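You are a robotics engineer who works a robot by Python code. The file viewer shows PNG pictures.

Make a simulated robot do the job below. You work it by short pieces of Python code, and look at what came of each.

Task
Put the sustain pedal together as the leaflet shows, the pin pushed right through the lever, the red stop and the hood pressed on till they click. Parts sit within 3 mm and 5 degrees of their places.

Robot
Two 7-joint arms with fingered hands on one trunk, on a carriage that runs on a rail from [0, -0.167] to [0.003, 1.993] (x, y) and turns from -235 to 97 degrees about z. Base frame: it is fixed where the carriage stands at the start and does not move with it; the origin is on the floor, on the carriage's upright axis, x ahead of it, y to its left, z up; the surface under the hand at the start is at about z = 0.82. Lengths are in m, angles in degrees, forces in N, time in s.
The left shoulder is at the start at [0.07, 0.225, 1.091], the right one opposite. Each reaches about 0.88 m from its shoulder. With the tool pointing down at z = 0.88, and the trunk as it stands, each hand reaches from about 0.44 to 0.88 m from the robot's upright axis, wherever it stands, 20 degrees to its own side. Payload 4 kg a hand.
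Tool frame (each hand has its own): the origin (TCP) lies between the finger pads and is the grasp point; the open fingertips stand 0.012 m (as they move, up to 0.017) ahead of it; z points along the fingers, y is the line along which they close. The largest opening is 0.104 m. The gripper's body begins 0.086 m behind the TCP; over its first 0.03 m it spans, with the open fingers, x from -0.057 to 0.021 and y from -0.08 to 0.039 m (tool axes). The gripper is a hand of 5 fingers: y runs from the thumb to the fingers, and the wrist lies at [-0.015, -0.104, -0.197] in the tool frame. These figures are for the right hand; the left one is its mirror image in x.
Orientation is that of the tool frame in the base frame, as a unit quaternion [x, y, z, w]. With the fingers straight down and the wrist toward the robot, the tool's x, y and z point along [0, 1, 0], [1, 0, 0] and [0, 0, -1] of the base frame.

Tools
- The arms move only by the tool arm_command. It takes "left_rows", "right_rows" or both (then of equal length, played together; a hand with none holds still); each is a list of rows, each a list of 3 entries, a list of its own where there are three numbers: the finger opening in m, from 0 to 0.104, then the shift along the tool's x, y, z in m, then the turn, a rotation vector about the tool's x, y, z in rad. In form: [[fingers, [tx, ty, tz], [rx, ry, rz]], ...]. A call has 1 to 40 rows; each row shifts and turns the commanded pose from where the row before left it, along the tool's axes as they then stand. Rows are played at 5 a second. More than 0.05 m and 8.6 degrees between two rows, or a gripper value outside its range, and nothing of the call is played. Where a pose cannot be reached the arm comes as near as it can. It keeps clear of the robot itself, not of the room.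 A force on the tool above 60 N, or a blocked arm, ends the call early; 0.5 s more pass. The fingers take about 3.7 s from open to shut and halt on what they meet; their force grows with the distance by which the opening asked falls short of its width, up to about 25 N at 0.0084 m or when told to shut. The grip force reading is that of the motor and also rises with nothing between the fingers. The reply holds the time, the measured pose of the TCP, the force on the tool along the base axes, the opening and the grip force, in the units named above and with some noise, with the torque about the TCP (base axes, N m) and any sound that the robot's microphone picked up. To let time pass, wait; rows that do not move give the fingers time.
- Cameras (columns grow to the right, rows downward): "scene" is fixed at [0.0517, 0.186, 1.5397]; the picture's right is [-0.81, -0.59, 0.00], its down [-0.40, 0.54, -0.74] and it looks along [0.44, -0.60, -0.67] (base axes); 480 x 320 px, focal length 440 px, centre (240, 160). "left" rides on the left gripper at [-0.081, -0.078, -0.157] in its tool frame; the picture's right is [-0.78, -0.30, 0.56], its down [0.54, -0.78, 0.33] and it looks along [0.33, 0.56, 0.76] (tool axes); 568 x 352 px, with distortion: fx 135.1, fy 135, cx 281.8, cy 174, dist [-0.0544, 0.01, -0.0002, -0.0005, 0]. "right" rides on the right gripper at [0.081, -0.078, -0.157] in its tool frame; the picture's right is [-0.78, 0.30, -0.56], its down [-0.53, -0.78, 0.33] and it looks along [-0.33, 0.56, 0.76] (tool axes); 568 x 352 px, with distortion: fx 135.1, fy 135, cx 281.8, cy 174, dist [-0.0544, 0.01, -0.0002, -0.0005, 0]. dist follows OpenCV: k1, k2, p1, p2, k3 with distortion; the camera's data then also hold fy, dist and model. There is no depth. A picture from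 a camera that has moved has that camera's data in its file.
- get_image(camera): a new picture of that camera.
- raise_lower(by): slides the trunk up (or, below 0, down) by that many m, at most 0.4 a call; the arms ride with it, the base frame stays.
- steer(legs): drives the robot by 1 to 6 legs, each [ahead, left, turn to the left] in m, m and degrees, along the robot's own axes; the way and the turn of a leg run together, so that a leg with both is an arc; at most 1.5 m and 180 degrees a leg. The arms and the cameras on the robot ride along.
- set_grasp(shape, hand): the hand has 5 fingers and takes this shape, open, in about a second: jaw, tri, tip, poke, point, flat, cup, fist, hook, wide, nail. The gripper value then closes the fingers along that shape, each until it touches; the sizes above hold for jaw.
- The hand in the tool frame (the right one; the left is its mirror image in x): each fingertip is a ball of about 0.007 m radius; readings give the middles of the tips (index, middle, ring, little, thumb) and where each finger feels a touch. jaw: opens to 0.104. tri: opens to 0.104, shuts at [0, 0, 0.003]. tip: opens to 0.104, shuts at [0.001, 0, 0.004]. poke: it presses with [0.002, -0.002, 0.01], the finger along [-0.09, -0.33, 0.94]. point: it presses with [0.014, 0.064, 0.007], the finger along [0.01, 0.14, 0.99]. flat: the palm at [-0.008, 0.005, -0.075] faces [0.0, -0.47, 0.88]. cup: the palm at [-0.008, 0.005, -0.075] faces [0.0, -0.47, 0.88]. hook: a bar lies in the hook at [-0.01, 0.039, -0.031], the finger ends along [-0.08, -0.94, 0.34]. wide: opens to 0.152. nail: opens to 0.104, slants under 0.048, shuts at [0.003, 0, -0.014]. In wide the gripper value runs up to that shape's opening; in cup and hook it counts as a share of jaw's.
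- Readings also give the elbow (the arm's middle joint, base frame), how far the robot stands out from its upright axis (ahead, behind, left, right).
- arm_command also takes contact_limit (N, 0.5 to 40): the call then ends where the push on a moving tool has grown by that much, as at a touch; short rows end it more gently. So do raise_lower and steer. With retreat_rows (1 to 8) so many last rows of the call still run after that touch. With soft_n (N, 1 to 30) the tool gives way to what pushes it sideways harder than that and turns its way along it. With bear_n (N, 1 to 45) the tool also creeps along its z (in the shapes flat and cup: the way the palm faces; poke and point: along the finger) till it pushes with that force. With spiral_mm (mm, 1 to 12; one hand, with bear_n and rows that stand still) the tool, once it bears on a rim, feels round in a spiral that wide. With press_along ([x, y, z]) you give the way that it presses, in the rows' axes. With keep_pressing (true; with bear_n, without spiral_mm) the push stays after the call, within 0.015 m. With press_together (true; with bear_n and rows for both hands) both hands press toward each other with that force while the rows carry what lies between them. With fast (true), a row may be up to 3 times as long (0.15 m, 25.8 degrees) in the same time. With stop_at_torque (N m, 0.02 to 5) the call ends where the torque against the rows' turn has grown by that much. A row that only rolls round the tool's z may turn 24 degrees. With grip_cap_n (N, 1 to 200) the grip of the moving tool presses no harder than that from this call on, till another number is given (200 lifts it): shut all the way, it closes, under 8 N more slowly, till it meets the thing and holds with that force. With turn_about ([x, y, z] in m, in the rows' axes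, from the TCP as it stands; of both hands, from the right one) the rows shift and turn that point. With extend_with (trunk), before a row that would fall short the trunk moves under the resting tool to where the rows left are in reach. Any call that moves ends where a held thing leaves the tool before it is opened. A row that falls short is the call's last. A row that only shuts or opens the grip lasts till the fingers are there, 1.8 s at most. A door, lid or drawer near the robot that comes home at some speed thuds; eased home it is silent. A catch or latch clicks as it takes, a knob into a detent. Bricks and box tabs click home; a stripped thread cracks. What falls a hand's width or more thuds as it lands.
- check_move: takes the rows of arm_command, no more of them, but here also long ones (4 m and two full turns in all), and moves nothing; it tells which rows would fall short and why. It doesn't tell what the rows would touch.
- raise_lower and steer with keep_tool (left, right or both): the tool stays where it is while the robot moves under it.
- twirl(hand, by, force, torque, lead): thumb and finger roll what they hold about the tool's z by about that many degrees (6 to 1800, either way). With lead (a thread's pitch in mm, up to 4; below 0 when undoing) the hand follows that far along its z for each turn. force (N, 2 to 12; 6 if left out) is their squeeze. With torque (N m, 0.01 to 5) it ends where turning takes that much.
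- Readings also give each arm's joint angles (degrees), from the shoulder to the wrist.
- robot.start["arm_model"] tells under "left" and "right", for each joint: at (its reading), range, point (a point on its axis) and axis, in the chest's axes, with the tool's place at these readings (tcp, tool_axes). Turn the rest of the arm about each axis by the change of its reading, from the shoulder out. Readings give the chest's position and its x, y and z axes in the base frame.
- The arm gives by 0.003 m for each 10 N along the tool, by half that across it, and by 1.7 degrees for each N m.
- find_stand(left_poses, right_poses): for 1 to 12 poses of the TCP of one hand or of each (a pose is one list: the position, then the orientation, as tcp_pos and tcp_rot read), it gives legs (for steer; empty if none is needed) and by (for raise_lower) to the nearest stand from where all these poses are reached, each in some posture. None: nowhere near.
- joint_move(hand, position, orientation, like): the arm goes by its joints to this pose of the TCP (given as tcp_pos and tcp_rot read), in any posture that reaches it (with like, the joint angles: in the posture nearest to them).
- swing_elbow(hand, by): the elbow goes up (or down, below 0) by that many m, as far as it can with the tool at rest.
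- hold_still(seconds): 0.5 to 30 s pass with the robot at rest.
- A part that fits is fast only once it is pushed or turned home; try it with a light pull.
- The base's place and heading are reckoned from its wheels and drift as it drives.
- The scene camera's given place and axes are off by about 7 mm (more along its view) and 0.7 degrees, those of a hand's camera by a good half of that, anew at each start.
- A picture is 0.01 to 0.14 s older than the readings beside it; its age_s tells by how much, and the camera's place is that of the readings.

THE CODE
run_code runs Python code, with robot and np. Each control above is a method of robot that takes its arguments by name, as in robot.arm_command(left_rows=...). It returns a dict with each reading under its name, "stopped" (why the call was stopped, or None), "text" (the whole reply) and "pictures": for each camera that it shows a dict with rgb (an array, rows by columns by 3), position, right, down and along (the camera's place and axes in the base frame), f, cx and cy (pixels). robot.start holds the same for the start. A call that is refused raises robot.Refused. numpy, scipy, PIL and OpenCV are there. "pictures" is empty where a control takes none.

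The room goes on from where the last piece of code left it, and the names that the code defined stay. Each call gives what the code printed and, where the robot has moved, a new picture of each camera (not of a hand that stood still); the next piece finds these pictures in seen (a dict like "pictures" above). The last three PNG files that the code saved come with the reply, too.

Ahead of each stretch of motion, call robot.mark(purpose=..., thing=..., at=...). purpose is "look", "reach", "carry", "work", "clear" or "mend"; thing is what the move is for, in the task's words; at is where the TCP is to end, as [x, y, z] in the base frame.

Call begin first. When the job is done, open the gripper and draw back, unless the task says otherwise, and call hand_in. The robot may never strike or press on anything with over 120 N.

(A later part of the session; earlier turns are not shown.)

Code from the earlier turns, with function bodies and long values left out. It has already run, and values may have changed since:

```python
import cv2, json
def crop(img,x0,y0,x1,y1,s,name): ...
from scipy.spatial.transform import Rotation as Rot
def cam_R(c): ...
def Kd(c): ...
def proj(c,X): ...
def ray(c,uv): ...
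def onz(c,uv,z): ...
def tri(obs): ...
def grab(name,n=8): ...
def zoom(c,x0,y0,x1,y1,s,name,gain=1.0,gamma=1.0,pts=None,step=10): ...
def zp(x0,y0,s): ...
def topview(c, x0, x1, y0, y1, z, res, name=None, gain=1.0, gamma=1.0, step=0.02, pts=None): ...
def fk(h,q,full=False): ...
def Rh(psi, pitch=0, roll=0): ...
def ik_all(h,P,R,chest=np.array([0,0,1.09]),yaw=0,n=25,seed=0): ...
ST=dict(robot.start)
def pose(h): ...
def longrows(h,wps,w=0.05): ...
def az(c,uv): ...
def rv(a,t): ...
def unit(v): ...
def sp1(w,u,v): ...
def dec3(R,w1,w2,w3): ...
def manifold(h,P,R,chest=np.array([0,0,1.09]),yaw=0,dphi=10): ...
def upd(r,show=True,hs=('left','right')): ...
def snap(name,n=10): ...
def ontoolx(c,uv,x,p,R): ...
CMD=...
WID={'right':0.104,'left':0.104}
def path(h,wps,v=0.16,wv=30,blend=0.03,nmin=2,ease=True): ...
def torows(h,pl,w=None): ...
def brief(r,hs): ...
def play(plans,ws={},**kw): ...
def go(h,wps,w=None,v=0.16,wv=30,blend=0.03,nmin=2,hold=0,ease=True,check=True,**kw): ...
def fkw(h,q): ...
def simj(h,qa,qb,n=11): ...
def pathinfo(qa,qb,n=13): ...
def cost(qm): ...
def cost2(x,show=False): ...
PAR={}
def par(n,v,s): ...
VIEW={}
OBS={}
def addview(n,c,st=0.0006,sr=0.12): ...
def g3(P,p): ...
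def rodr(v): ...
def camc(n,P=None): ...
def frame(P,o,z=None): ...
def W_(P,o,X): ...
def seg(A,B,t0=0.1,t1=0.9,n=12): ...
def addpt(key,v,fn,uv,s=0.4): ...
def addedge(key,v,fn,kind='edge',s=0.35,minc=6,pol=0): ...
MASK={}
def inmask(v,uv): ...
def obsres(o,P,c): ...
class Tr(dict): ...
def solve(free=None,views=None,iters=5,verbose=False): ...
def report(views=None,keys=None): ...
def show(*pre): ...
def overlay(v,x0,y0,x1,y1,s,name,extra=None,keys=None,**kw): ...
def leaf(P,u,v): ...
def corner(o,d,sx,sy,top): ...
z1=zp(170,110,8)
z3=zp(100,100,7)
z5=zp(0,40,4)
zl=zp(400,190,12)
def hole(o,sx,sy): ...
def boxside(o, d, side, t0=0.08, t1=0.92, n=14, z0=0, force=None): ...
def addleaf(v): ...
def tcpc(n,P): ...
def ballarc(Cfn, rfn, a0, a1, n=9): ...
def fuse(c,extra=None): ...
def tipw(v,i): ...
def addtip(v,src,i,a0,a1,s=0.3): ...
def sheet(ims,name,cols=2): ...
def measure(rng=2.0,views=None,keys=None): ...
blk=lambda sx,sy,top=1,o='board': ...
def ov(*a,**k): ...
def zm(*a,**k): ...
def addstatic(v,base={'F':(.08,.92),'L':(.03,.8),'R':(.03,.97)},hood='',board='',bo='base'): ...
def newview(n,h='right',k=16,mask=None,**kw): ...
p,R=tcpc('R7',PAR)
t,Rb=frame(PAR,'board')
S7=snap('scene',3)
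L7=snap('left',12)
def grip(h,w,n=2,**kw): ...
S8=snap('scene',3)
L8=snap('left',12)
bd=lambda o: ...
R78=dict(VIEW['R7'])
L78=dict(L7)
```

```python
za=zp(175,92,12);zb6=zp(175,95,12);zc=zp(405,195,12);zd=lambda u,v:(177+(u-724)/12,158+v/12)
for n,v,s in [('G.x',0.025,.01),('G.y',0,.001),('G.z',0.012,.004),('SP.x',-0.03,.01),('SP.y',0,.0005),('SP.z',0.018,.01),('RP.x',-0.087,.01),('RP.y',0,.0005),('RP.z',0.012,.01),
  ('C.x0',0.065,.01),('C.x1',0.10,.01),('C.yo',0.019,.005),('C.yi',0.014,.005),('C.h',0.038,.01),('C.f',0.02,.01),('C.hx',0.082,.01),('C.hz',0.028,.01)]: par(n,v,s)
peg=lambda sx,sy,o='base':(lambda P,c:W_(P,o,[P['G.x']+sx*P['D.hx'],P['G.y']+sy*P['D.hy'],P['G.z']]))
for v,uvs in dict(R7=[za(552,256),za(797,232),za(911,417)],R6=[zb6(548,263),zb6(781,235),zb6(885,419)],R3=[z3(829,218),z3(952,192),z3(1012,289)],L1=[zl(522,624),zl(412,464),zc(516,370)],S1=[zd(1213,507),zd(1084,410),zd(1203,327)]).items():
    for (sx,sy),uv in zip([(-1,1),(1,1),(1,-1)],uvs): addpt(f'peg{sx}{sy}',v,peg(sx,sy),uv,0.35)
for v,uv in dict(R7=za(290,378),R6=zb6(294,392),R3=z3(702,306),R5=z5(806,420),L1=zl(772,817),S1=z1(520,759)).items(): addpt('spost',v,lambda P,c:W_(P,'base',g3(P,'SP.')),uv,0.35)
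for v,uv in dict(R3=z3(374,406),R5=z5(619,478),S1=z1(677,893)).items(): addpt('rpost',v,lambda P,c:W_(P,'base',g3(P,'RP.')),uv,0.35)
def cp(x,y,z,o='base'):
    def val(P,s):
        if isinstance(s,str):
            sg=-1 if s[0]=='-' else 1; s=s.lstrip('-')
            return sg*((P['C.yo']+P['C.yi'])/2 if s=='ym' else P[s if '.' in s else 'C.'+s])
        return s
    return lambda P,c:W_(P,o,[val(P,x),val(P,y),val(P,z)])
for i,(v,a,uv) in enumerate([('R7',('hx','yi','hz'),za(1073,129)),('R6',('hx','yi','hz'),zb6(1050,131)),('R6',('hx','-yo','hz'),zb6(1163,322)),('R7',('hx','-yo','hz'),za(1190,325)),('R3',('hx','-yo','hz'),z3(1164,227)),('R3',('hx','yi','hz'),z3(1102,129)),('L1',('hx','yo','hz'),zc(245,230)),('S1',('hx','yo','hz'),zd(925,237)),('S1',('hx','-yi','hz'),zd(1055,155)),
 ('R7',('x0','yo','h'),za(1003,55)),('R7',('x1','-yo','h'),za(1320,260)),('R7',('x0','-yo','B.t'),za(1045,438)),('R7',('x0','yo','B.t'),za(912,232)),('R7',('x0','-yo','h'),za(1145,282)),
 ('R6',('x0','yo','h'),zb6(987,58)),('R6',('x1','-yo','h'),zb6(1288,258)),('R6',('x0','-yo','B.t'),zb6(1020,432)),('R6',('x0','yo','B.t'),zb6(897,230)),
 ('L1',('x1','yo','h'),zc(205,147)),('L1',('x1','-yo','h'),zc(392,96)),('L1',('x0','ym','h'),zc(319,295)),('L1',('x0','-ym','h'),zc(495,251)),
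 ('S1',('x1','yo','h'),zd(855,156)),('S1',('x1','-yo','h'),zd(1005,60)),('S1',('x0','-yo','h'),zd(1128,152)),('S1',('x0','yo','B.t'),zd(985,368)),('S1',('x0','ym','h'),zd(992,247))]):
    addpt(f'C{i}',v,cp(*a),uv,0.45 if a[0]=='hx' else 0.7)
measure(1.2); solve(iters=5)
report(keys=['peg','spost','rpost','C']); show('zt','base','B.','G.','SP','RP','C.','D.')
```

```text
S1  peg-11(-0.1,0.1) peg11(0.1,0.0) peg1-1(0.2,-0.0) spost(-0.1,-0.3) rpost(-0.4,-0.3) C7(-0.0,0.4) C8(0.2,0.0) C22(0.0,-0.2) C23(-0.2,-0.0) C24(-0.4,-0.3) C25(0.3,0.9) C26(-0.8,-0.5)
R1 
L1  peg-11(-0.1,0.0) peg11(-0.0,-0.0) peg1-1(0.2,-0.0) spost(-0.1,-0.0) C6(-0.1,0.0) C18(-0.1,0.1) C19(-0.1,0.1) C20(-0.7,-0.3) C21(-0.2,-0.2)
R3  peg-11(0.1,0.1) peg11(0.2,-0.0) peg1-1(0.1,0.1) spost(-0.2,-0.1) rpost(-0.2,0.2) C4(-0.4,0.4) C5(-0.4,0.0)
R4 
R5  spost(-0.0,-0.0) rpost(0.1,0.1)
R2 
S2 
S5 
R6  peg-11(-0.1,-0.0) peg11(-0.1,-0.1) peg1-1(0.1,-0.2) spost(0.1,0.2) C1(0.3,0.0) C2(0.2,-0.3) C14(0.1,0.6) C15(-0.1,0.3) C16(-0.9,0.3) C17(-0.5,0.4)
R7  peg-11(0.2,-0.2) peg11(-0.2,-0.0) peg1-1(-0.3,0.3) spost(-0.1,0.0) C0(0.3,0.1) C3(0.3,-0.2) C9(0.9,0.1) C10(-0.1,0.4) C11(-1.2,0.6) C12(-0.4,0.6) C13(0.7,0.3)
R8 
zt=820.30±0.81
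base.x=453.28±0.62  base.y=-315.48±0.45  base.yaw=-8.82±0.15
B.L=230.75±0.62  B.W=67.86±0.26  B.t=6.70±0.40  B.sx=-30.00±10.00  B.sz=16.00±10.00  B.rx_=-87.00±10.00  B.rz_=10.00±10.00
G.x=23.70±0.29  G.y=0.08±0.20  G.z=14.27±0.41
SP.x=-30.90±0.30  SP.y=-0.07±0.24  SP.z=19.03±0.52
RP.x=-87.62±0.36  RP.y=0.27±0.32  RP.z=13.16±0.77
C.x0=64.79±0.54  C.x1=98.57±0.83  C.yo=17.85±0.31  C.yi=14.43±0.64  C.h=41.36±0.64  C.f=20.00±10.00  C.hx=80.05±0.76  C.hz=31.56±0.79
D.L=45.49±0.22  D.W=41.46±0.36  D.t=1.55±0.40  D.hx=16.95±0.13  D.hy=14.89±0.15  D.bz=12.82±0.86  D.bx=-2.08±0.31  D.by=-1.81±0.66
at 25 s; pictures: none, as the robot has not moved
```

```python
def frame(P,o):
    a=np.radians(P[o+'.yaw']); R=np.array([[np.cos(a),-np.sin(a),0],[np.sin(a),np.cos(a),0],[0,0,1]])
    if o+'.roll' in P: R=R@rodr(np.radians([P[o+'.roll'],P[o+'.pitch'],0]))
    return np.array([P[o+'.x'],P[o+'.y'],P['zt']+P.get(o+'.z',0)]),R
def newobj(o,t,R,st=0.004,sr=5,flat=False,stilt=None):
    yaw=np.degrees(np.arctan2(R[1,0]-R[0,1],R[0,0]+R[1,1])); par(o+'.x',t[0],st);par(o+'.y',t[1],st);par(o+'.yaw',yaw,sr)
    if not flat:
        w=np.degrees(Rot.from_matrix(rv([0,0,1],np.radians(yaw)).T@R).as_rotvec()); par(o+'.z',t[2]-PAR['zt'],st);par(o+'.roll',w[0],stilt or sr);par(o+'.pitch',w[1],stilt or sr)
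def alias(n,c,like):
    """a new picture from a camera that has not moved"""
    d=dict(VIEW[like]); d['rgb']=c['rgb']; d['Y']=(c['rgb']@np.array([0.299,0.587,0.114])).astype(float); d['same']=VIEW[like].get('same',like); VIEW[n]=d; MASK[n]=[]
_camc=camc
def camc(n,P=None):
    c=VIEW[n]
    if 'same' not in c: return _camc(n,P)
    o=_camc(c['same'],P); o['rgb']=c['rgb']; o['Y']=c['Y']; return o
def boardedges(o,vr,vl,vs):
    for v,sd in((vr,{'F':(.62,.9),'K':(.68,.9),'L':(.1,.9),'R':(.55,.85)}),(vl,{'F':(.72,.92),'K':(.2,.9),'L':(.1,.9)}),(vs,{'F':(.7,.9),'K':(.55,.9),'L':(.1,.9)})):
        if v:
            for s_d,(t0,t1) in sd.items(): addedge(o+s_d+'!',v,boxside(o,'D',s_d,t0,t1,8 if s_d=='L' else 4),s=0.3 if s_d!='R' else 0.6)
alias('L8',L8,'L1');alias('S8',S8,'S1')
t,R=frame(PAR,'board'); newobj('bd2',t+R@[0.0017,0,0],R,flat=True); boardedges('bd2','R8','L8','S8')
for g in(2,1.2): measure(g,keys=['bd2']); solve(free=['bd2'],iters=3)
report(['R8','L8','S8'],['bd2']); show('bd2')
def rel(a,b): return a[1].T@(b[0]-a[0]),a[1].T@b[1]
def mul(a,b): return a[0]+a[1]@b[0],a[1]@b[1]
def inv(a): return -a[1].T@a[0],a[1].T
HELD=rel(tcpc('R8',PAR),frame(PAR,'bd2')); print(HELD)
def goal(z): return mul(mul(frame(PAR,'base'),(np.array([PAR['G.x'],PAR['G.y'],z]),np.eye(3))),inv(HELD))
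pg,Rg=goal(0.0195); print(pg)
robot.mark(purpose='carry',thing='switch board',at=goal(PAR['B.t'])[0].round(4).tolist())
p0,R0_=CMD['right']
r=go('right',[(p0+[0,0,0.035],R0_),(pg+[0,0,0.018],Rg),(pg,Rg)],v=0.08,wv=22,blend=0.02)
```

```text
R8  bd2F![4:0.16] bd2K![4:0.10] bd2L![8:-0.03] bd2R![4:0.12]
L8  bd2F![4:-0.18] bd2K![4:-0.20] bd2L![8:-0.04]
S8  bd2F![4:0.19] bd2K![4:0.21] bd2L![8:0.07]
bd2.x=451.27±0.13  bd2.y=-446.34±0.14  bd2.yaw=23.93±0.50
(array([0.00122408, 0.00250342, 0.01471425]), array([[ 1.31032208e-02,  9.99913678e-01, -9.71141886e-04],
       [ 9.99627886e-01, -1.30762250e-02,  2.39395493e-02],
       [ 2.39247839e-02, -1.28446571e-03, -9.99712936e-01]]))
[ 0.47369282 -0.3197489   0.85445162]
t 27.1 stopped: stopped in row 11 (right hand): the held thing left the tool; the commanded pose is now the measured one
  right pos [ 0.469  -0.3415  0.8699] d(mm) [ -4.7 -21.8  15.4] drot [-0.08 -0.25  5.92] F [0.2, 0.0, -0.3] T [0.01, 0.0, 0.0] w 0.004 gf 0.0
    idx [0.0019, 0.008, 0.0037] th [0.0003, -0.0083, 0.0016] q [71.0, 42.0, -70.5, 107.6, 53.9, -70.2, 40.9] elbow [0.0886, -0.5151, 1.0096] chest z 1.0904
  >> right joints allow a turn about the tool's z of: [140.0, -190.0]
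  >> stopped in row 11 (right hand): the held thing left the tool; the commanded pose is now the measured one
at 27 s; pictures: scene, right
```

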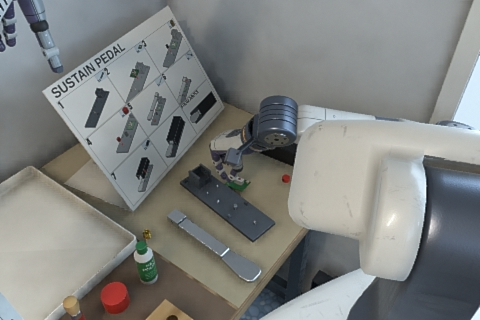

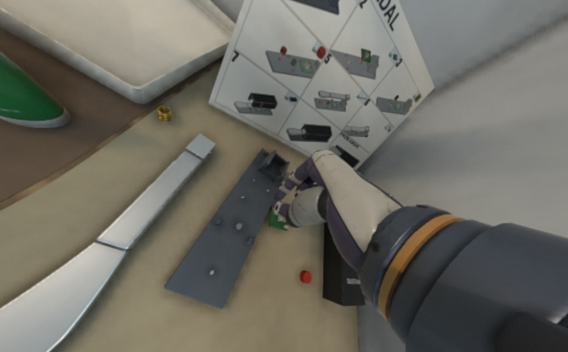

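```python
newview('R9',base={'F':(.08,.92),'L':(.03,.97),'R':(.03,.45)}); S9=snap('scene',4);L9=snap('left',12); alias('S9',S9,'S1');alias('L9',L9,'L1')
report(['R9'])
sheet([zm(VIEW['R9'],245,175,305,240,10,gain=1.5,step=5),zm(S9,205,155,265,210,12,gain=1.5),zm(L9,420,190,568,280,8,gain=1.5)],'a.png')
```

```text
R9  lu0[12:-0.04] lv0[17:-0.17] lu1[20:-0.16] lv1[25:-0.00] lu2[16:-0.24] lv2[18:0.06] lu3[4:0.72] lv3[19:0.12] baseF[8:0.00] baseL[24:0.32] baseR[18:-0.02]
at 27 s; pictures: a.png
```

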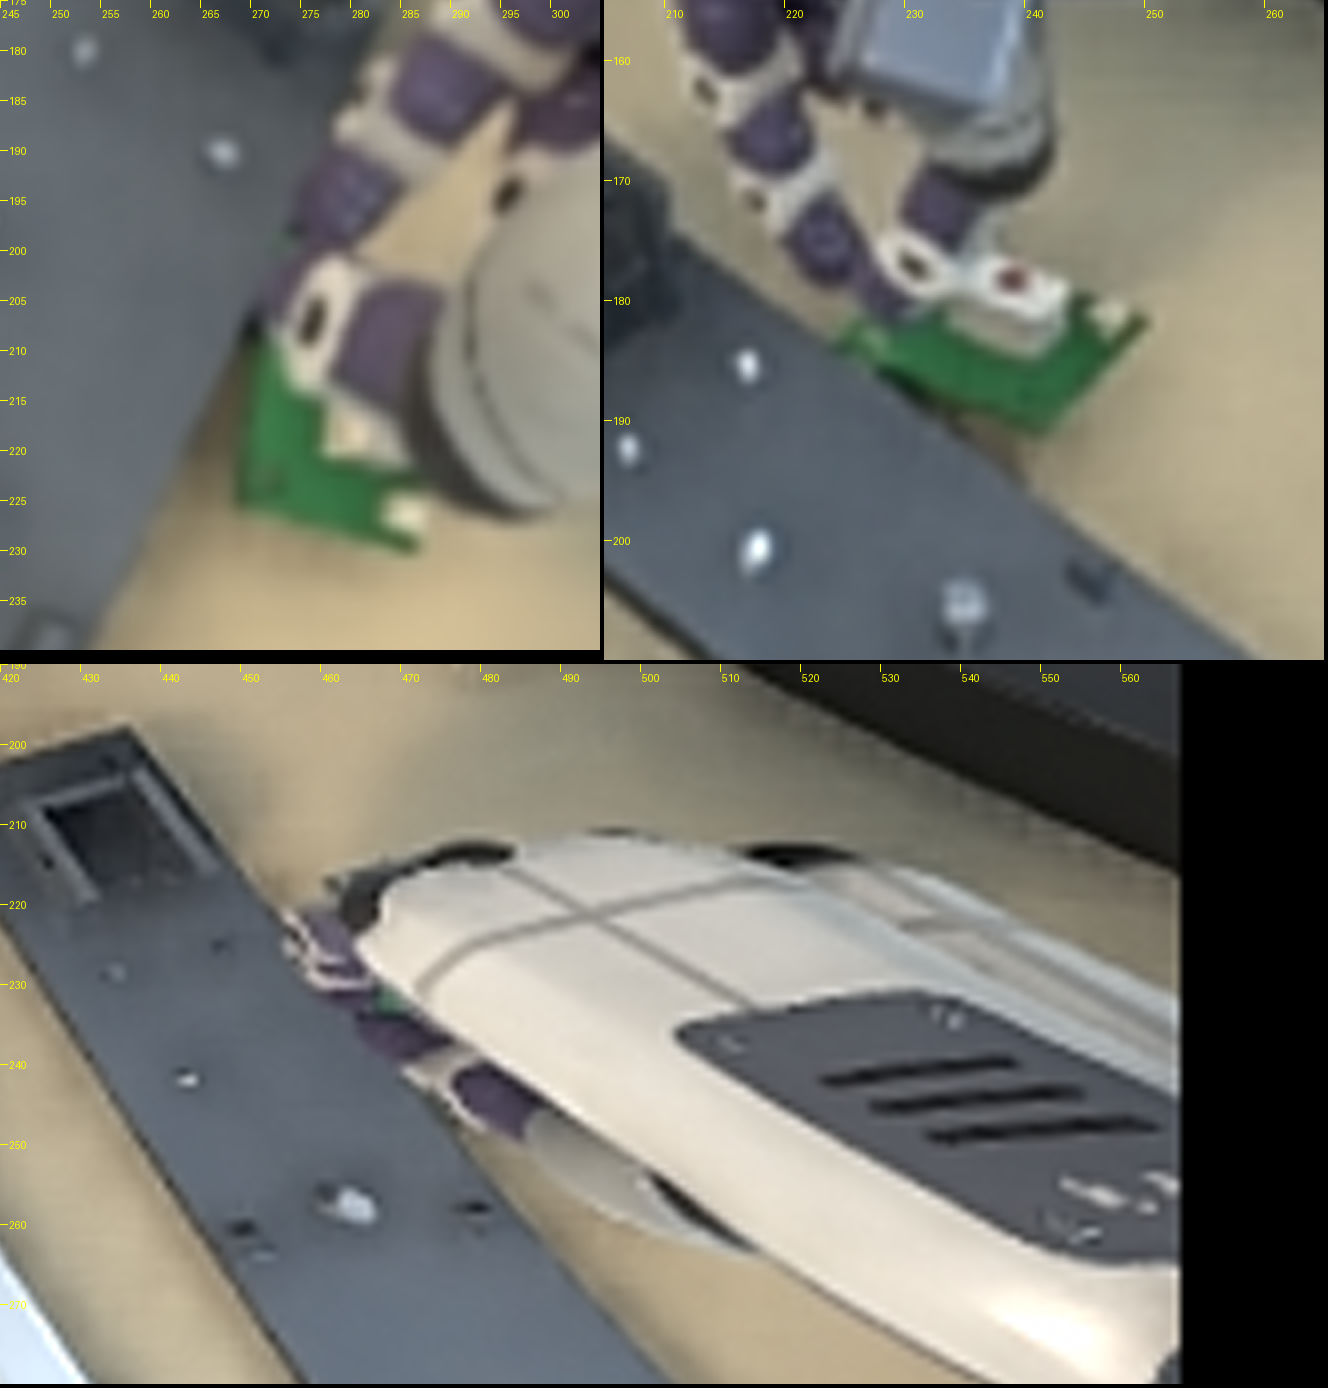

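```python
z9=zp(245,175,10); z9s=lambda u,v:(205+(u-604)/12,155+v/12)
newobj('bd3',np.array([0.465,-0.372,0.823]),rv([0,0,1],0.2),st=0.02,sr=20)
for v,sx,sy,uv in [('R9',-1,1,z9(234,506)),('R9',-1,-1,z9(422,553)),('S9',-1,1,z9s(1042,435)),('S9',-1,-1,z9s(1152,318)),('S9',1,1,z9s(833,353))]: addpt(f'bd3c{sx}{sy}',v,corner('bd3','D',sx,sy,1),uv,0.5)
addpt('bd3btn','S9',lambda P,c:W_(P,'bd3',[P['D.bx'],P['D.by'],P['D.bz']]),z9s(1014,276),0.4)
solve(free=['bd3'],iters=8)
for v,sd in(('R9',{'F':(.1,.9),'L':(.1,.55)}),('S9',{'F':(.1,.9),'L':(.1,.5)})):
    for s_d,(t0,t1) in sd.items(): addedge('bd3'+s_d+'!',v,boxside('bd3','D',s_d,t0,t1,7),s=0.3)
measure(1.3,keys=['bd3']); solve(free=['bd3'],iters=4); show('bd3'); report(['R9','S9'],['bd3'])
t,R=rel(frame(PAR,'base'),frame(PAR,'bd3'))
for a,b in[(1,1),(0,1),(-1,1),(-1,-1),(0,-1),(1,-1)]: print(a,b,((t+R@[a*PAR['D.L']/2,b*PAR['D.W']/2,0])*1000).round(1))
newobj('base9',*frame(PAR,'base'),flat=True)
for v,sides in dict(S9={'F':(.08,.92),'L':(.03,.97),'R':(.03,.45)},L9={'F':(.08,.92),'K':(.08,.92),'L':(.03,.97),'R':(.03,.4)}).items():
    for s_d,(t0,t1) in sides.items(): addedge('base9'+s_d,v,boxside('base9','B',s_d,t0,t1,24 if s_d in'LR' else 10),s=0.3)
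measure(1.5,keys=['base9']); solve(free=['base9'],iters=3); show('base.','base9','R9')
```

```text
bd3.x=464.76±0.37  bd3.y=-376.20±0.82  bd3.yaw=6.42±0.78  bd3.z=5.30±1.06  bd3.roll=7.80±1.55  bd3.pitch=-1.01±1.74
R9  bd3c-11(0.3,-0.3) bd3c-1-1(-0.0,0.3) bd3F![7:0.00] bd3L![3:-0.53]
S9  bd3c-11(0.3,-0.3) bd3c-1-1(0.1,-0.3) bd3c11(0.0,-1.1) bd3btn(-0.0,0.3) bd3F![7:-0.07] bd3L![4:-0.05]
1 1 [ 37.2 -32.5   8.5]
0 1 [ 15.2 -38.4   8.1]
-1 1 [ -6.7 -44.4   7.7]
-1 -1 [  4.1 -84.    2.1]
0 -1 [ 26.1 -78.1   2.5]
1 -1 [ 48.  -72.1   2.9]
base.x=453.28±0.62  base.y=-315.48±0.45  base.yaw=-8.82±0.15
base9.x=453.56±0.14  base9.y=-315.92±0.17  base9.yaw=-8.74±0.14
R9.tx=-0.81±0.13  R9.rx=0.03±0.06  R9.ty=0.07±0.13  R9.ry=0.02±0.06  R9.tz=0.49±0.24  R9.rz=0.11±0.05
at 27 s; pictures: none, as the robot has not moved
```

```python
robot.mark(purpose='mend',thing='switch board',at=[0.462,-0.391,0.8365])
Rp=Rh(0)
r=go('right',[([0.4625,-0.358,0.856],Rp),([0.4625,-0.360,0.8428],Rp),([0.4625,-0.370,0.8415],Rp),([0.4622,-0.374,0.8365],Rp),([0.462,-0.391,0.8365],Rp)],w=0.002,v=0.02,blend=0.002,contact_limit=3)
S10=snap('scene',3); zoom(S10,205,150,285,210,12,'a.png',gain=1.5)
```

```text
t 31.5 stopped: None
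  right pos [ 0.4615 -0.3925  0.8358] d(mm) [-0.5 -1.5 -0.7] drot [ 0.24 -0.08  0.  ] F [-0.1, 0.5, 0.1] T [-0.02, 0.01, 0.01] w 0.0 gf 3.0
    idx [0.0013, 0.0048, 0.0047] th [-0.0014, -0.0054, 0.0022] q [67.5, 46.8, -70.0, 102.1, 59.2, -62.7, 28.4] elbow [0.0623, -0.525, 1.0027] chest z 1.0904
  >> right joints allow a turn about the tool's z of: [160.0, -170.0]
at 32 s; pictures: scene, right, a.png
```

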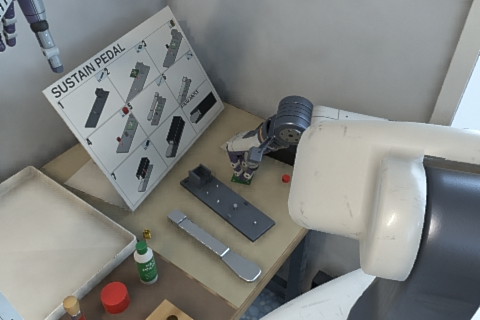

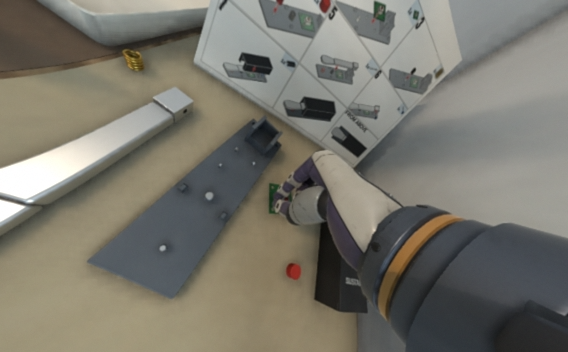

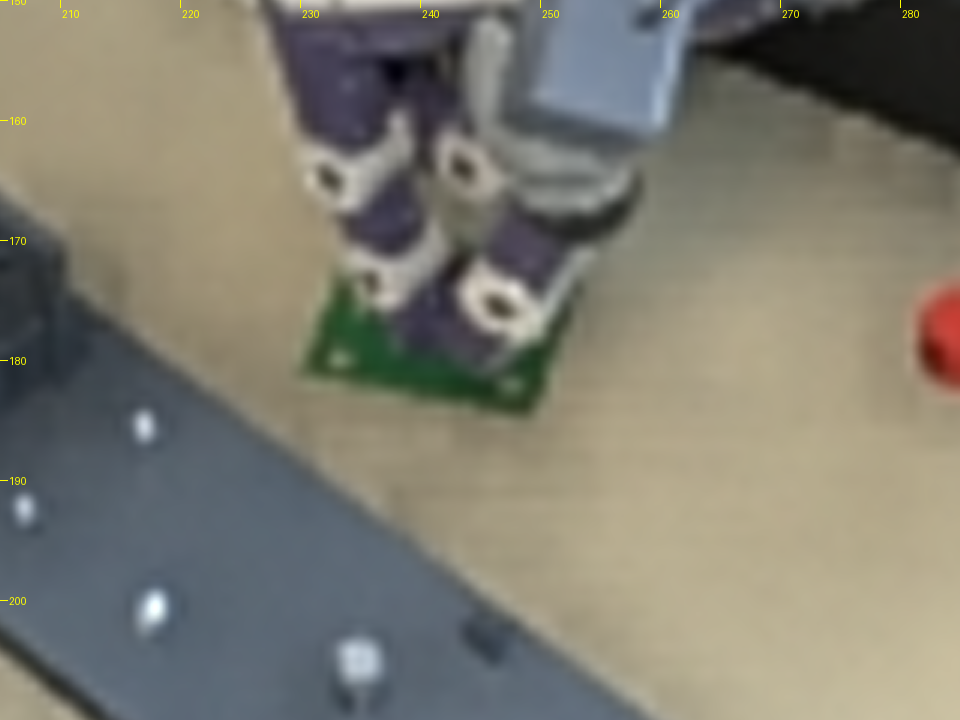

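```python
newview('R10',base={'F':(.08,.92),'L':(.03,.97),'R':(.03,.97)},hood='L')
robot.mark(purpose='mend',thing='switch board',at=[0.461,-0.404,0.82])
r=go('right',[([0.4615,-0.389,0.856],Rh(-4)),([0.461,-0.404,0.868],Rh(-70))],w=0.05,v=0.06,wv=32,blend=0.01)
if r:
    r=upd(robot.set_grasp(shape='nail',hand='right'),False); WID['right']=0.104; brief(r,['right'])
    newview('R11',base={},mask=MASK['R1']); S11=snap('scene',3);L11=snap('left',10); alias('S11',S11,'S1');alias('L11',L11,'L1')
    sheet([zm(VIEW['R11'],235,165,305,245,9,gain=1.5,step=5),zm(S11,215,150,275,205,12,gain=1.5),zm(L11,420,190,568,280,8,gain=1.5)],'a.png')
```

```text
t 34.8 stopped: None
  right pos [ 0.4611 -0.4046  0.8683] d(mm) [ 0.1 -0.6  0.3] drot [0.21 0.15 0.15] F [-0.1, -1.0, -0.6] T [-0.02, -0.01, 0.01] w 0.0503 gf 0.2
    idx [0.0004, 0.0321, 0.0038] th [-0.0003, -0.0333, 0.0033] q [72.1, 30.8, -70.5, 98.2, 38.3, -109.3, 95.8] elbow [0.1447, -0.4837, 1.0041] chest z 1.0905
  >> right joints allow a turn about the tool's z of: [90.0, -240.0]
t 35.7 stopped: None
  right pos [ 0.4614 -0.4042  0.8686] d(mm) [ 0.4 -0.2  0.6] drot [0.07 0.25 0.17] F [1.0, 0.5, 0.1] T [0.02, -0.02, 0.0] w 0.1 gf 0.1
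    idx [-0.0006, 0.0539, 0.0034] th [-0.001, -0.0589, 0.002] q [72.1, 30.7, -70.5, 98.2, 38.3, -109.3, 95.7] elbow [0.1447, -0.4837, 1.0041] chest z 1.0905
at 36 s; pictures: scene, right, a.png
```

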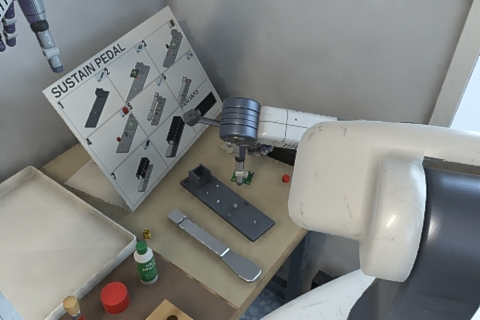

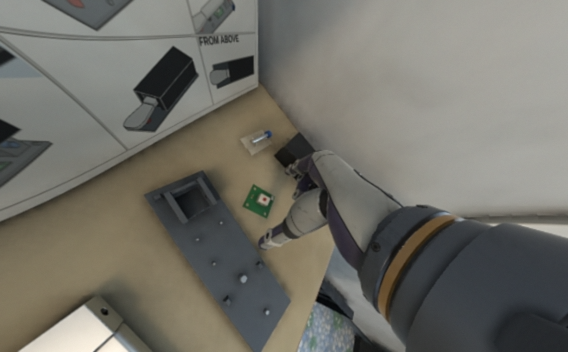

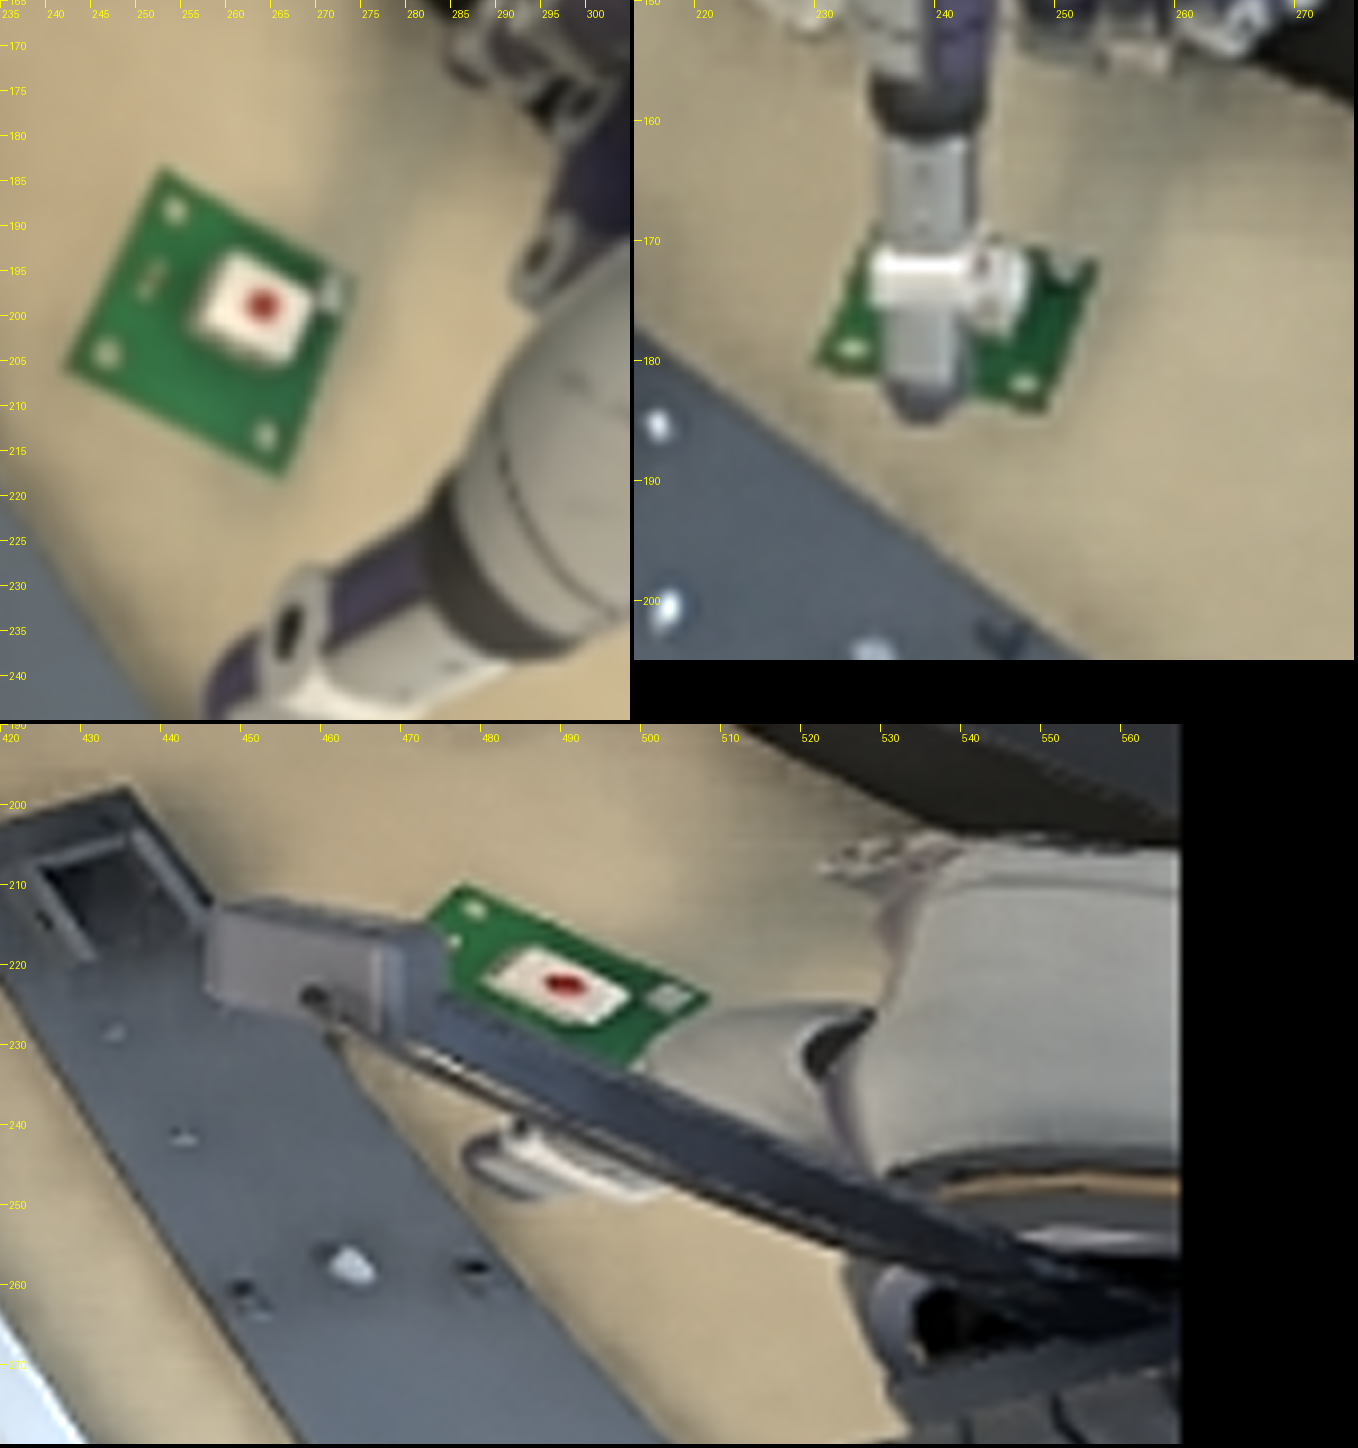

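```python
BO='base9'
def rebase(v,sides,bo=None):
    for k in [k for k in OBS if k[0]==v and k[1].startswith('base')]: del OBS[k]
    for s_d,(t0,t1) in sides.items(): addedge('base'+s_d,v,boxside(bo or BO,'B',s_d,t0,t1,24 if s_d in'LR' else 10),s=0.3)
rebase('R9',{'F':(.08,.92),'L':(.03,.97),'R':(.03,.45)});rebase('R10',{'F':(.08,.92),'L':(.03,.9),'R':(.03,.97)});rebase('R11',{'F':(.08,.92),'L':(.03,.97),'R':(.03,.75),'K':(.08,.92)})
z11=zp(235,165,9); z11l=lambda u,v:(420+u/8,190+(v-724)/8)
newobj('bd4',np.array([0.463,-0.404,0.82]),rv([0,0,1],0.33),st=0.02,sr=20,flat=True)
for sx,sy,uv in [(1,1,z11(107,353)),(1,-1,z11(175,209)),(-1,1,z11(266,436))]: addpt(f'bd4h{sx}{sy}','R11',hole('bd4',sx,sy),uv,0.3)
addpt('bd4btn','R11',lambda P,c:W_(P,'bd4',[P['D.bx'],P['D.by'],P['D.bz']]),z11(263,305),0.3);addpt('bd4btn','L11',lambda P,c:W_(P,'bd4',[P['D.bx'],P['D.by'],P['D.bz']]),z11l(565,985),0.35)
addpt('bd4h','L11',hole('bd4',1,-1),z11l(475,908),0.35)
solve(free=['bd4'],iters=5)
for v,sd in(('R11',{'F':(.4,.9),'L':(.1,.9),'K':(.1,.9),'R':(.4,.9)}),('L11',{'F':(.1,.4),'R':(.1,.9),'K':(.08,.3)}),('S11',{'F':(.3,.9),'K':(.4,.9)})):
    for s_d,(t0,t1) in sd.items(): addedge('bd4'+s_d+'!',v,boxside('bd4','D',s_d,t0,t1,7),s=0.3)
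measure(1.5); solve(iters=3); measure(1.2); solve(iters=3)
report(['R9','R10','R11','L11','S11']); show('right','zt','base.','base9','bd4','B.','D.','G.','R9','R10','R11')
overlay('R11',135,160,300,352,6,'a.png',gain=1.9,keys=['base'],extra=[peg(a,b,BO)(PAR,0) for a,b in[(1,1),(-1,1),(1,-1)]]+[W_(PAR,BO,g3(PAR,'SP.')),W_(PAR,BO,g3(PAR,'RP.'))]+[cp(x,y,z,BO)(PAR,0) for x in('x0','x1') for y in('yo','yi','-yi','-yo') for z in 'h']+[cp('hx',y,'hz',BO)(PAR,0) for y in('yo','-yi')])
zoom(VIEW['R11'],110,0,320,180,6,'b.png',gain=1.6)
t,R=frame(PAR,'bd4'); tb=W_(PAR,BO,[PAR['G.x'],PAR['G.y'],0])
print(robot.check_move(right_rows=longrows('right',[([t[0],t[1],0.815],Rh(PAR['bd4.yaw']-90)),([t[0],t[1],0.85],Rh(PAR['bd4.yaw']-90)),([tb[0],tb[1],0.85],Rh(-98.8)),([tb[0],tb[1],0.82],Rh(-98.8))]))['text'])
```

```text
R9  lu0[12:-0.11] lv0[17:-0.11] lu1[20:-0.15] lv1[25:0.06] lu2[16:-0.16] lv2[18:0.06] lu3[4:0.81] lv3[19:0.09] bd3c-11(0.5,-0.2) bd3c-1-1(-0.0,0.3) bd3F![7:0.03] bd3L![4:-0.37] baseF[8:0.04] baseL[24:0.29] baseR[19:0.00]
R10  lu0[7:-0.02] lv0[24:-0.04] lu1[12:-0.12] lv1[23:0.06] lu2[20:-0.04] lv2[12:-0.01] lu3[12:0.13] lv3[11:0.11] hoodL[7:-0.02] baseF[7:-0.01] baseL[23:-0.02] baseR[11:0.14]
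R11  lv0[26:0.11] lu1[8:0.02] lv1[13:-0.07] lu2[9:0.03] lu3[3:0.05] baseF[9:0.04] baseL[11:-0.02] baseR[11:0.17] baseK[10:-0.05] bd4h11(0.0,0.0) bd4h1-1(-0.1,0.0) bd4h-11(0.1,-0.1) bd4btn(-0.0,0.1) bd4F![7:0.10] bd4L![7:0.03] bd4K![7:0.06] bd4R![7:0.05]
L11  bd4btn(0.1,-0.1) bd4h(0.0,0.2) bd4F![7:-0.20] bd4R![7:-0.06] bd4K![7:-0.03]
S11  bd4F![7:0.01] bd4K![7:0.06]
right.tx=1.95±0.29  right.rx=0.18±0.09  right.ty=-2.92±0.41  right.ry=-0.05±0.07  right.tz=-1.28±0.66  right.rz=-0.29±0.11  right.cx=-0.50±0.12  right.cy=-0.56±0.11  right.f=0.05±0.80
zt=820.88±0.60
base.x=453.06±0.41  base.y=-315.04±0.37  base.yaw=-8.83±0.14
base9.x=453.42±0.39  base9.y=-315.33±0.37  base9.yaw=-8.89±0.14
bd4.x=471.96±0.33  bd4.y=-402.99±0.35  bd4.yaw=20.86±0.39
B.L=230.88±0.49  B.W=68.01±0.19  B.t=6.45±0.29  B.sx=-30.00±10.00  B.sz=16.00±10.00  B.rx_=-87.00±10.00  B.rz_=10.00±10.00
D.L=45.62±0.17  D.W=41.48±0.25  D.t=1.15±0.32  D.hx=16.95±0.12  D.hy=14.92±0.13  D.bz=12.92±0.69  D.bx=-2.01±0.25  D.by=-1.76±0.44
G.x=23.67±0.25  G.y=0.08±0.20  G.z=14.08±0.37
R9.tx=-0.60±0.30  R9.rx=0.02±0.07  R9.ty=-0.08±0.29  R9.ry=-0.01±0.07  R9.tz=0.28±0.31  R9.rz=0.14±0.06
R10.tx=-0.08±0.25  R10.rx=-0.04±0.06  R10.ty=-0.26±0.24  R10.ry=-0.04±0.05  R10.tz=-0.24±0.27  R10.rz=-0.06±0.05
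R11.tx=0.64±0.44  R11.rx=0.02±0.09  R11.ty=-0.59±0.30  R11.ry=-0.07±0.08  R11.tz=-0.21±0.28  R11.rz=0.06±0.06
every row is in reach
right fingertips at the last pose, as now bent (base frame): [[0.469, -0.373, 0.815], [0.469, -0.315, 0.867], [0.453, -0.309, 0.874], [0.442, -0.306, 0.881], [0.486, -0.261, 0.817]]
at 36 s; pictures: scene, a.png, b.png
```

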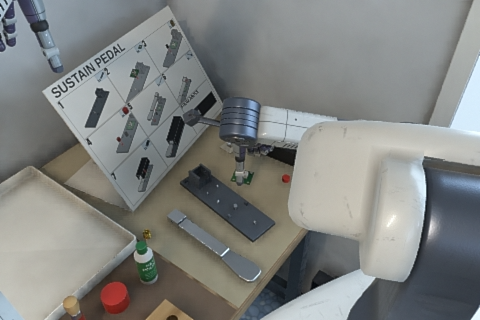

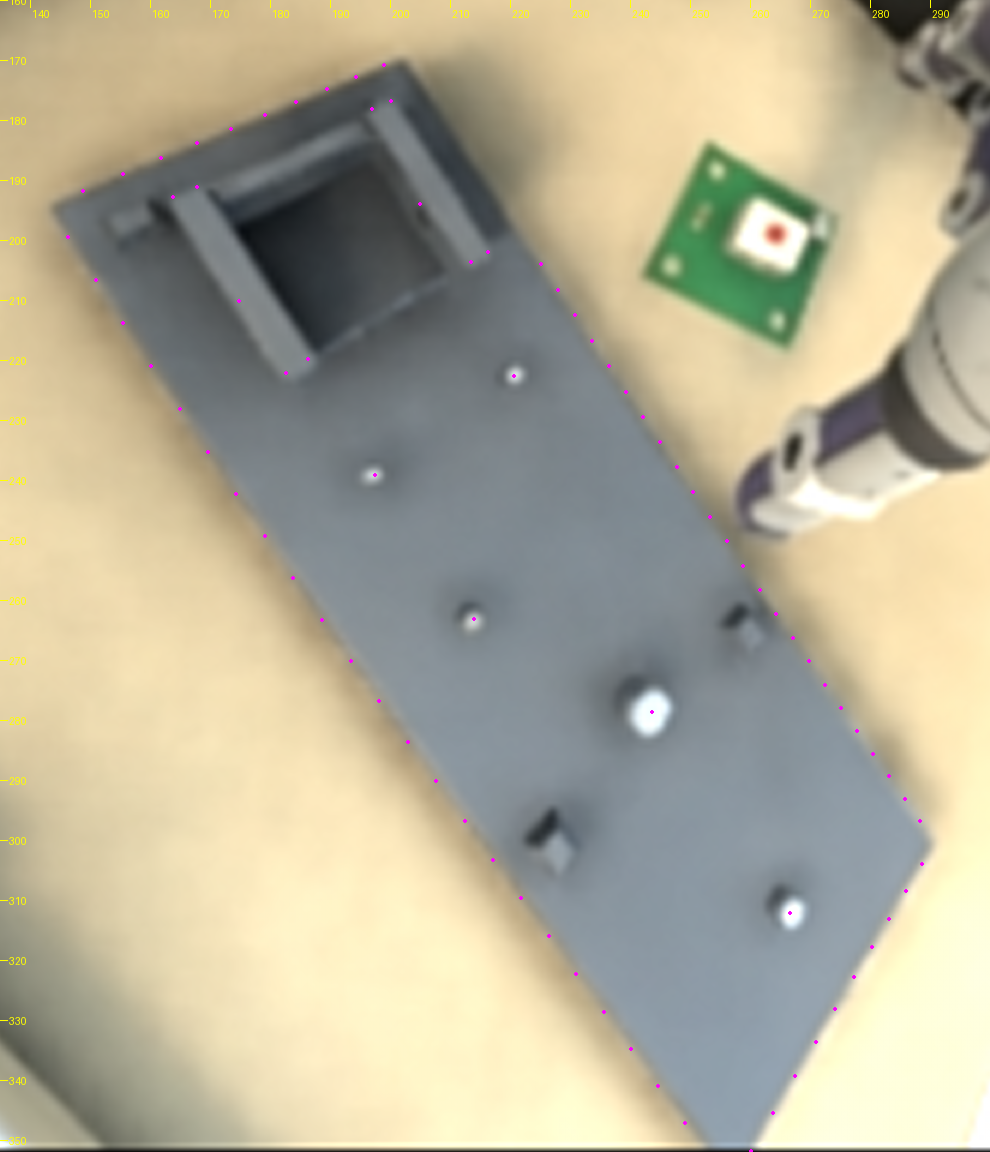

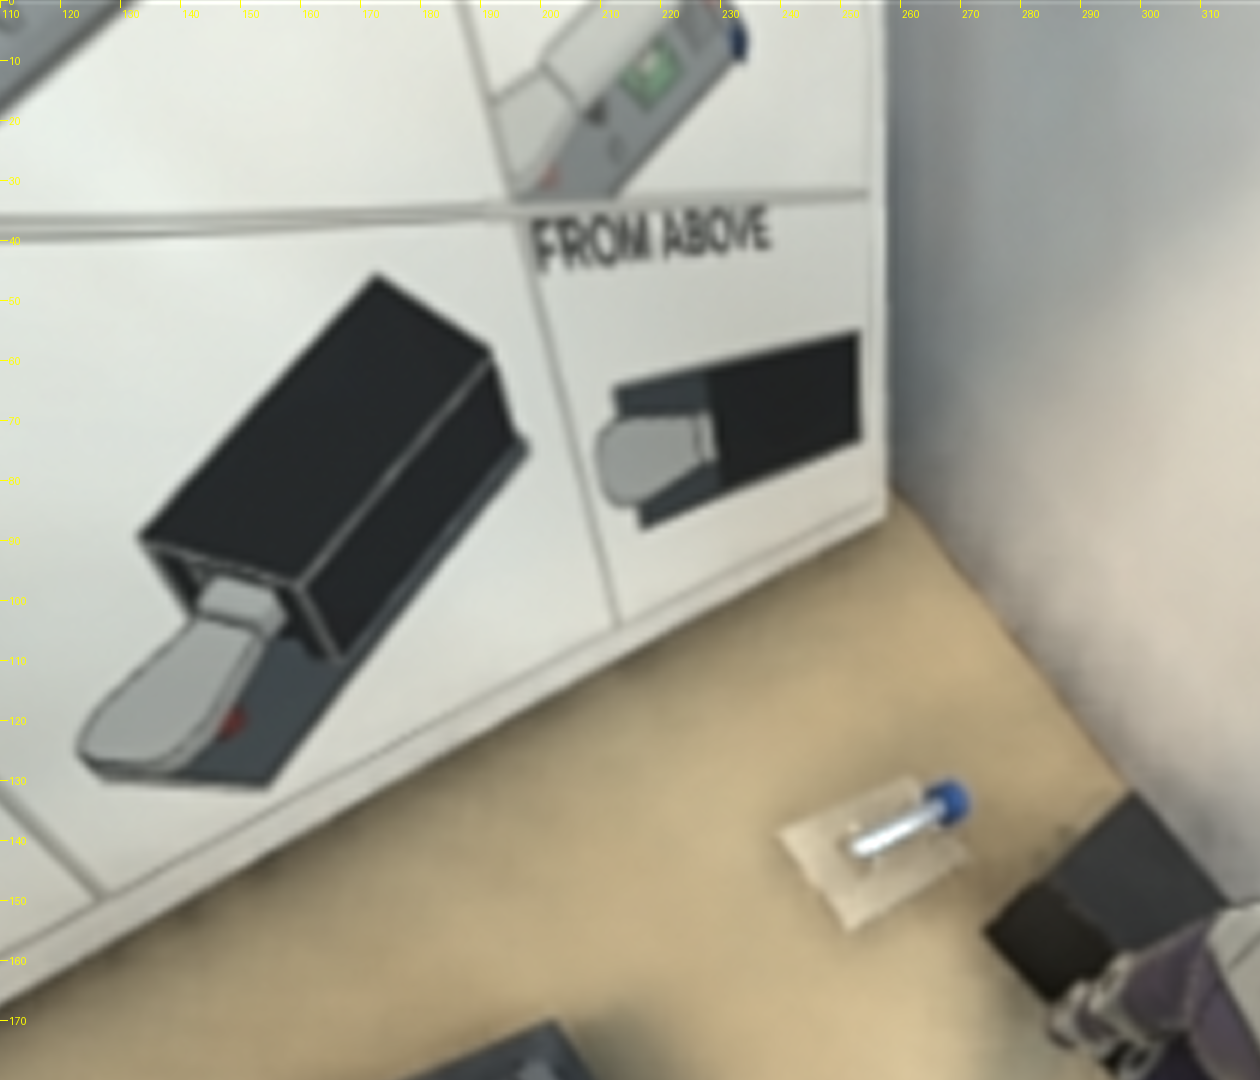

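```python
t,R=frame(PAR,'bd4'); RG=Rh(PAR['bd4.yaw']-90)
robot.mark(purpose='reach',thing='switch board',at=[round(t[0],4),round(t[1],4),0.82])
r=go('right',[([t[0],t[1],0.843],RG)],w=0.048,v=0.03,hold=1)
def newview(n,h='right',k=14,mask=None,base={'F':(.08,.92),'L':(.03,.8),'R':(.03,.97)},hood=''):
    c=snap(h,k); addview(n,c); fuse(c)
    if mask is None:
        cc=camc(n); p,R=c['tcp']; T=c['tips']; mask=[]
        mx=1 if h=='right' else -1
        for tip,root,rad in((T[0],[0.008*mx,0.04,-0.06],0.012),(T[1],[-0.01*mx,0.04,-0.05],0.012),(T[2],[-0.028*mx,0.04,-0.05],0.012),(T[4],[0,-0.035,-0.06],0.015)):
            pts=np.array([np.array(a)+rad*np.array(d) for a in(tip,root) for d in[(1,0,0),(-1,0,0),(0,1,0),(0,-1,0),(0,0,1),(0,0,-1),(.6,.6,.6),(.6,-.6,.6),(-.6,-.6,.6)]])
            mask.append(cv2.convexHull(proj(cc,pts@R.T+p).astype(np.float32))[:,0].tolist())
    MASK[n]=mask; addstatic(n,base=base,hood=hood,bo=BO); measure(2.5,views=[n]); solve(free=[n+'.'],views=[n],iters=3); measure(1.3,views=[n]); solve(free=[n+'.'],views=[n],iters=2)
    p,R=tcpc(n,PAR); print(n,'tcp by vision',p.round(4),'minus cmd',((p-CMD[h][0])*1000).round(1),np.degrees(Rot.from_matrix(R@CMD[h][1].T).as_rotvec()).round(2)); return c
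ALLB={'F':(.08,.92),'L':(.03,.97),'R':(.03,.75),'K':(.08,.92)}
newview('R12',base=ALLB); S12=snap('scene',3);L12=snap('left',8)
sheet([zm(VIEW['R12'],235,160,315,240,9,gain=1.7,step=5),zm(S12,215,150,270,205,12,gain=1.5),zm(L12,440,190,568,260,9,gain=1.5)],'a.png')
print(ST['right_fingertips'])
```

```text
t 37.5 stopped: None
  right pos [ 0.4726 -0.4035  0.8417] d(mm) [ 0.6 -0.5 -1.3] drot [ 0.07  0.25 -0.13] F [-0.4, -0.5, 0.0] T [0.0, -0.01, 0.01] w 0.0478 gf 0.0
    idx [0.0005, 0.0308, -0.0143] th [0.001, -0.0317, -0.0142] q [70.2, 29.3, -71.7, 95.0, 36.1, -106.0, 95.4] elbow [0.1527, -0.4749, 0.994] chest z 1.0905
  >> right joints allow a turn about the tool's z of: [100.0, -230.0]
R12 tcp by vision [ 0.4732 -0.4045  0.8418] minus cmd [ 1.2 -1.5 -1.2] [ 0.02  0.39 -0.19]
[[0.0005, 0.0308, -0.0143], [-0.0088, -0.0035, -0.0461], [-0.0253, -0.0065, -0.0548], [-0.0369, -0.0086, -0.061], [0.001, -0.0317, -0.0142]]
at 37 s; pictures: scene, right, a.png
```

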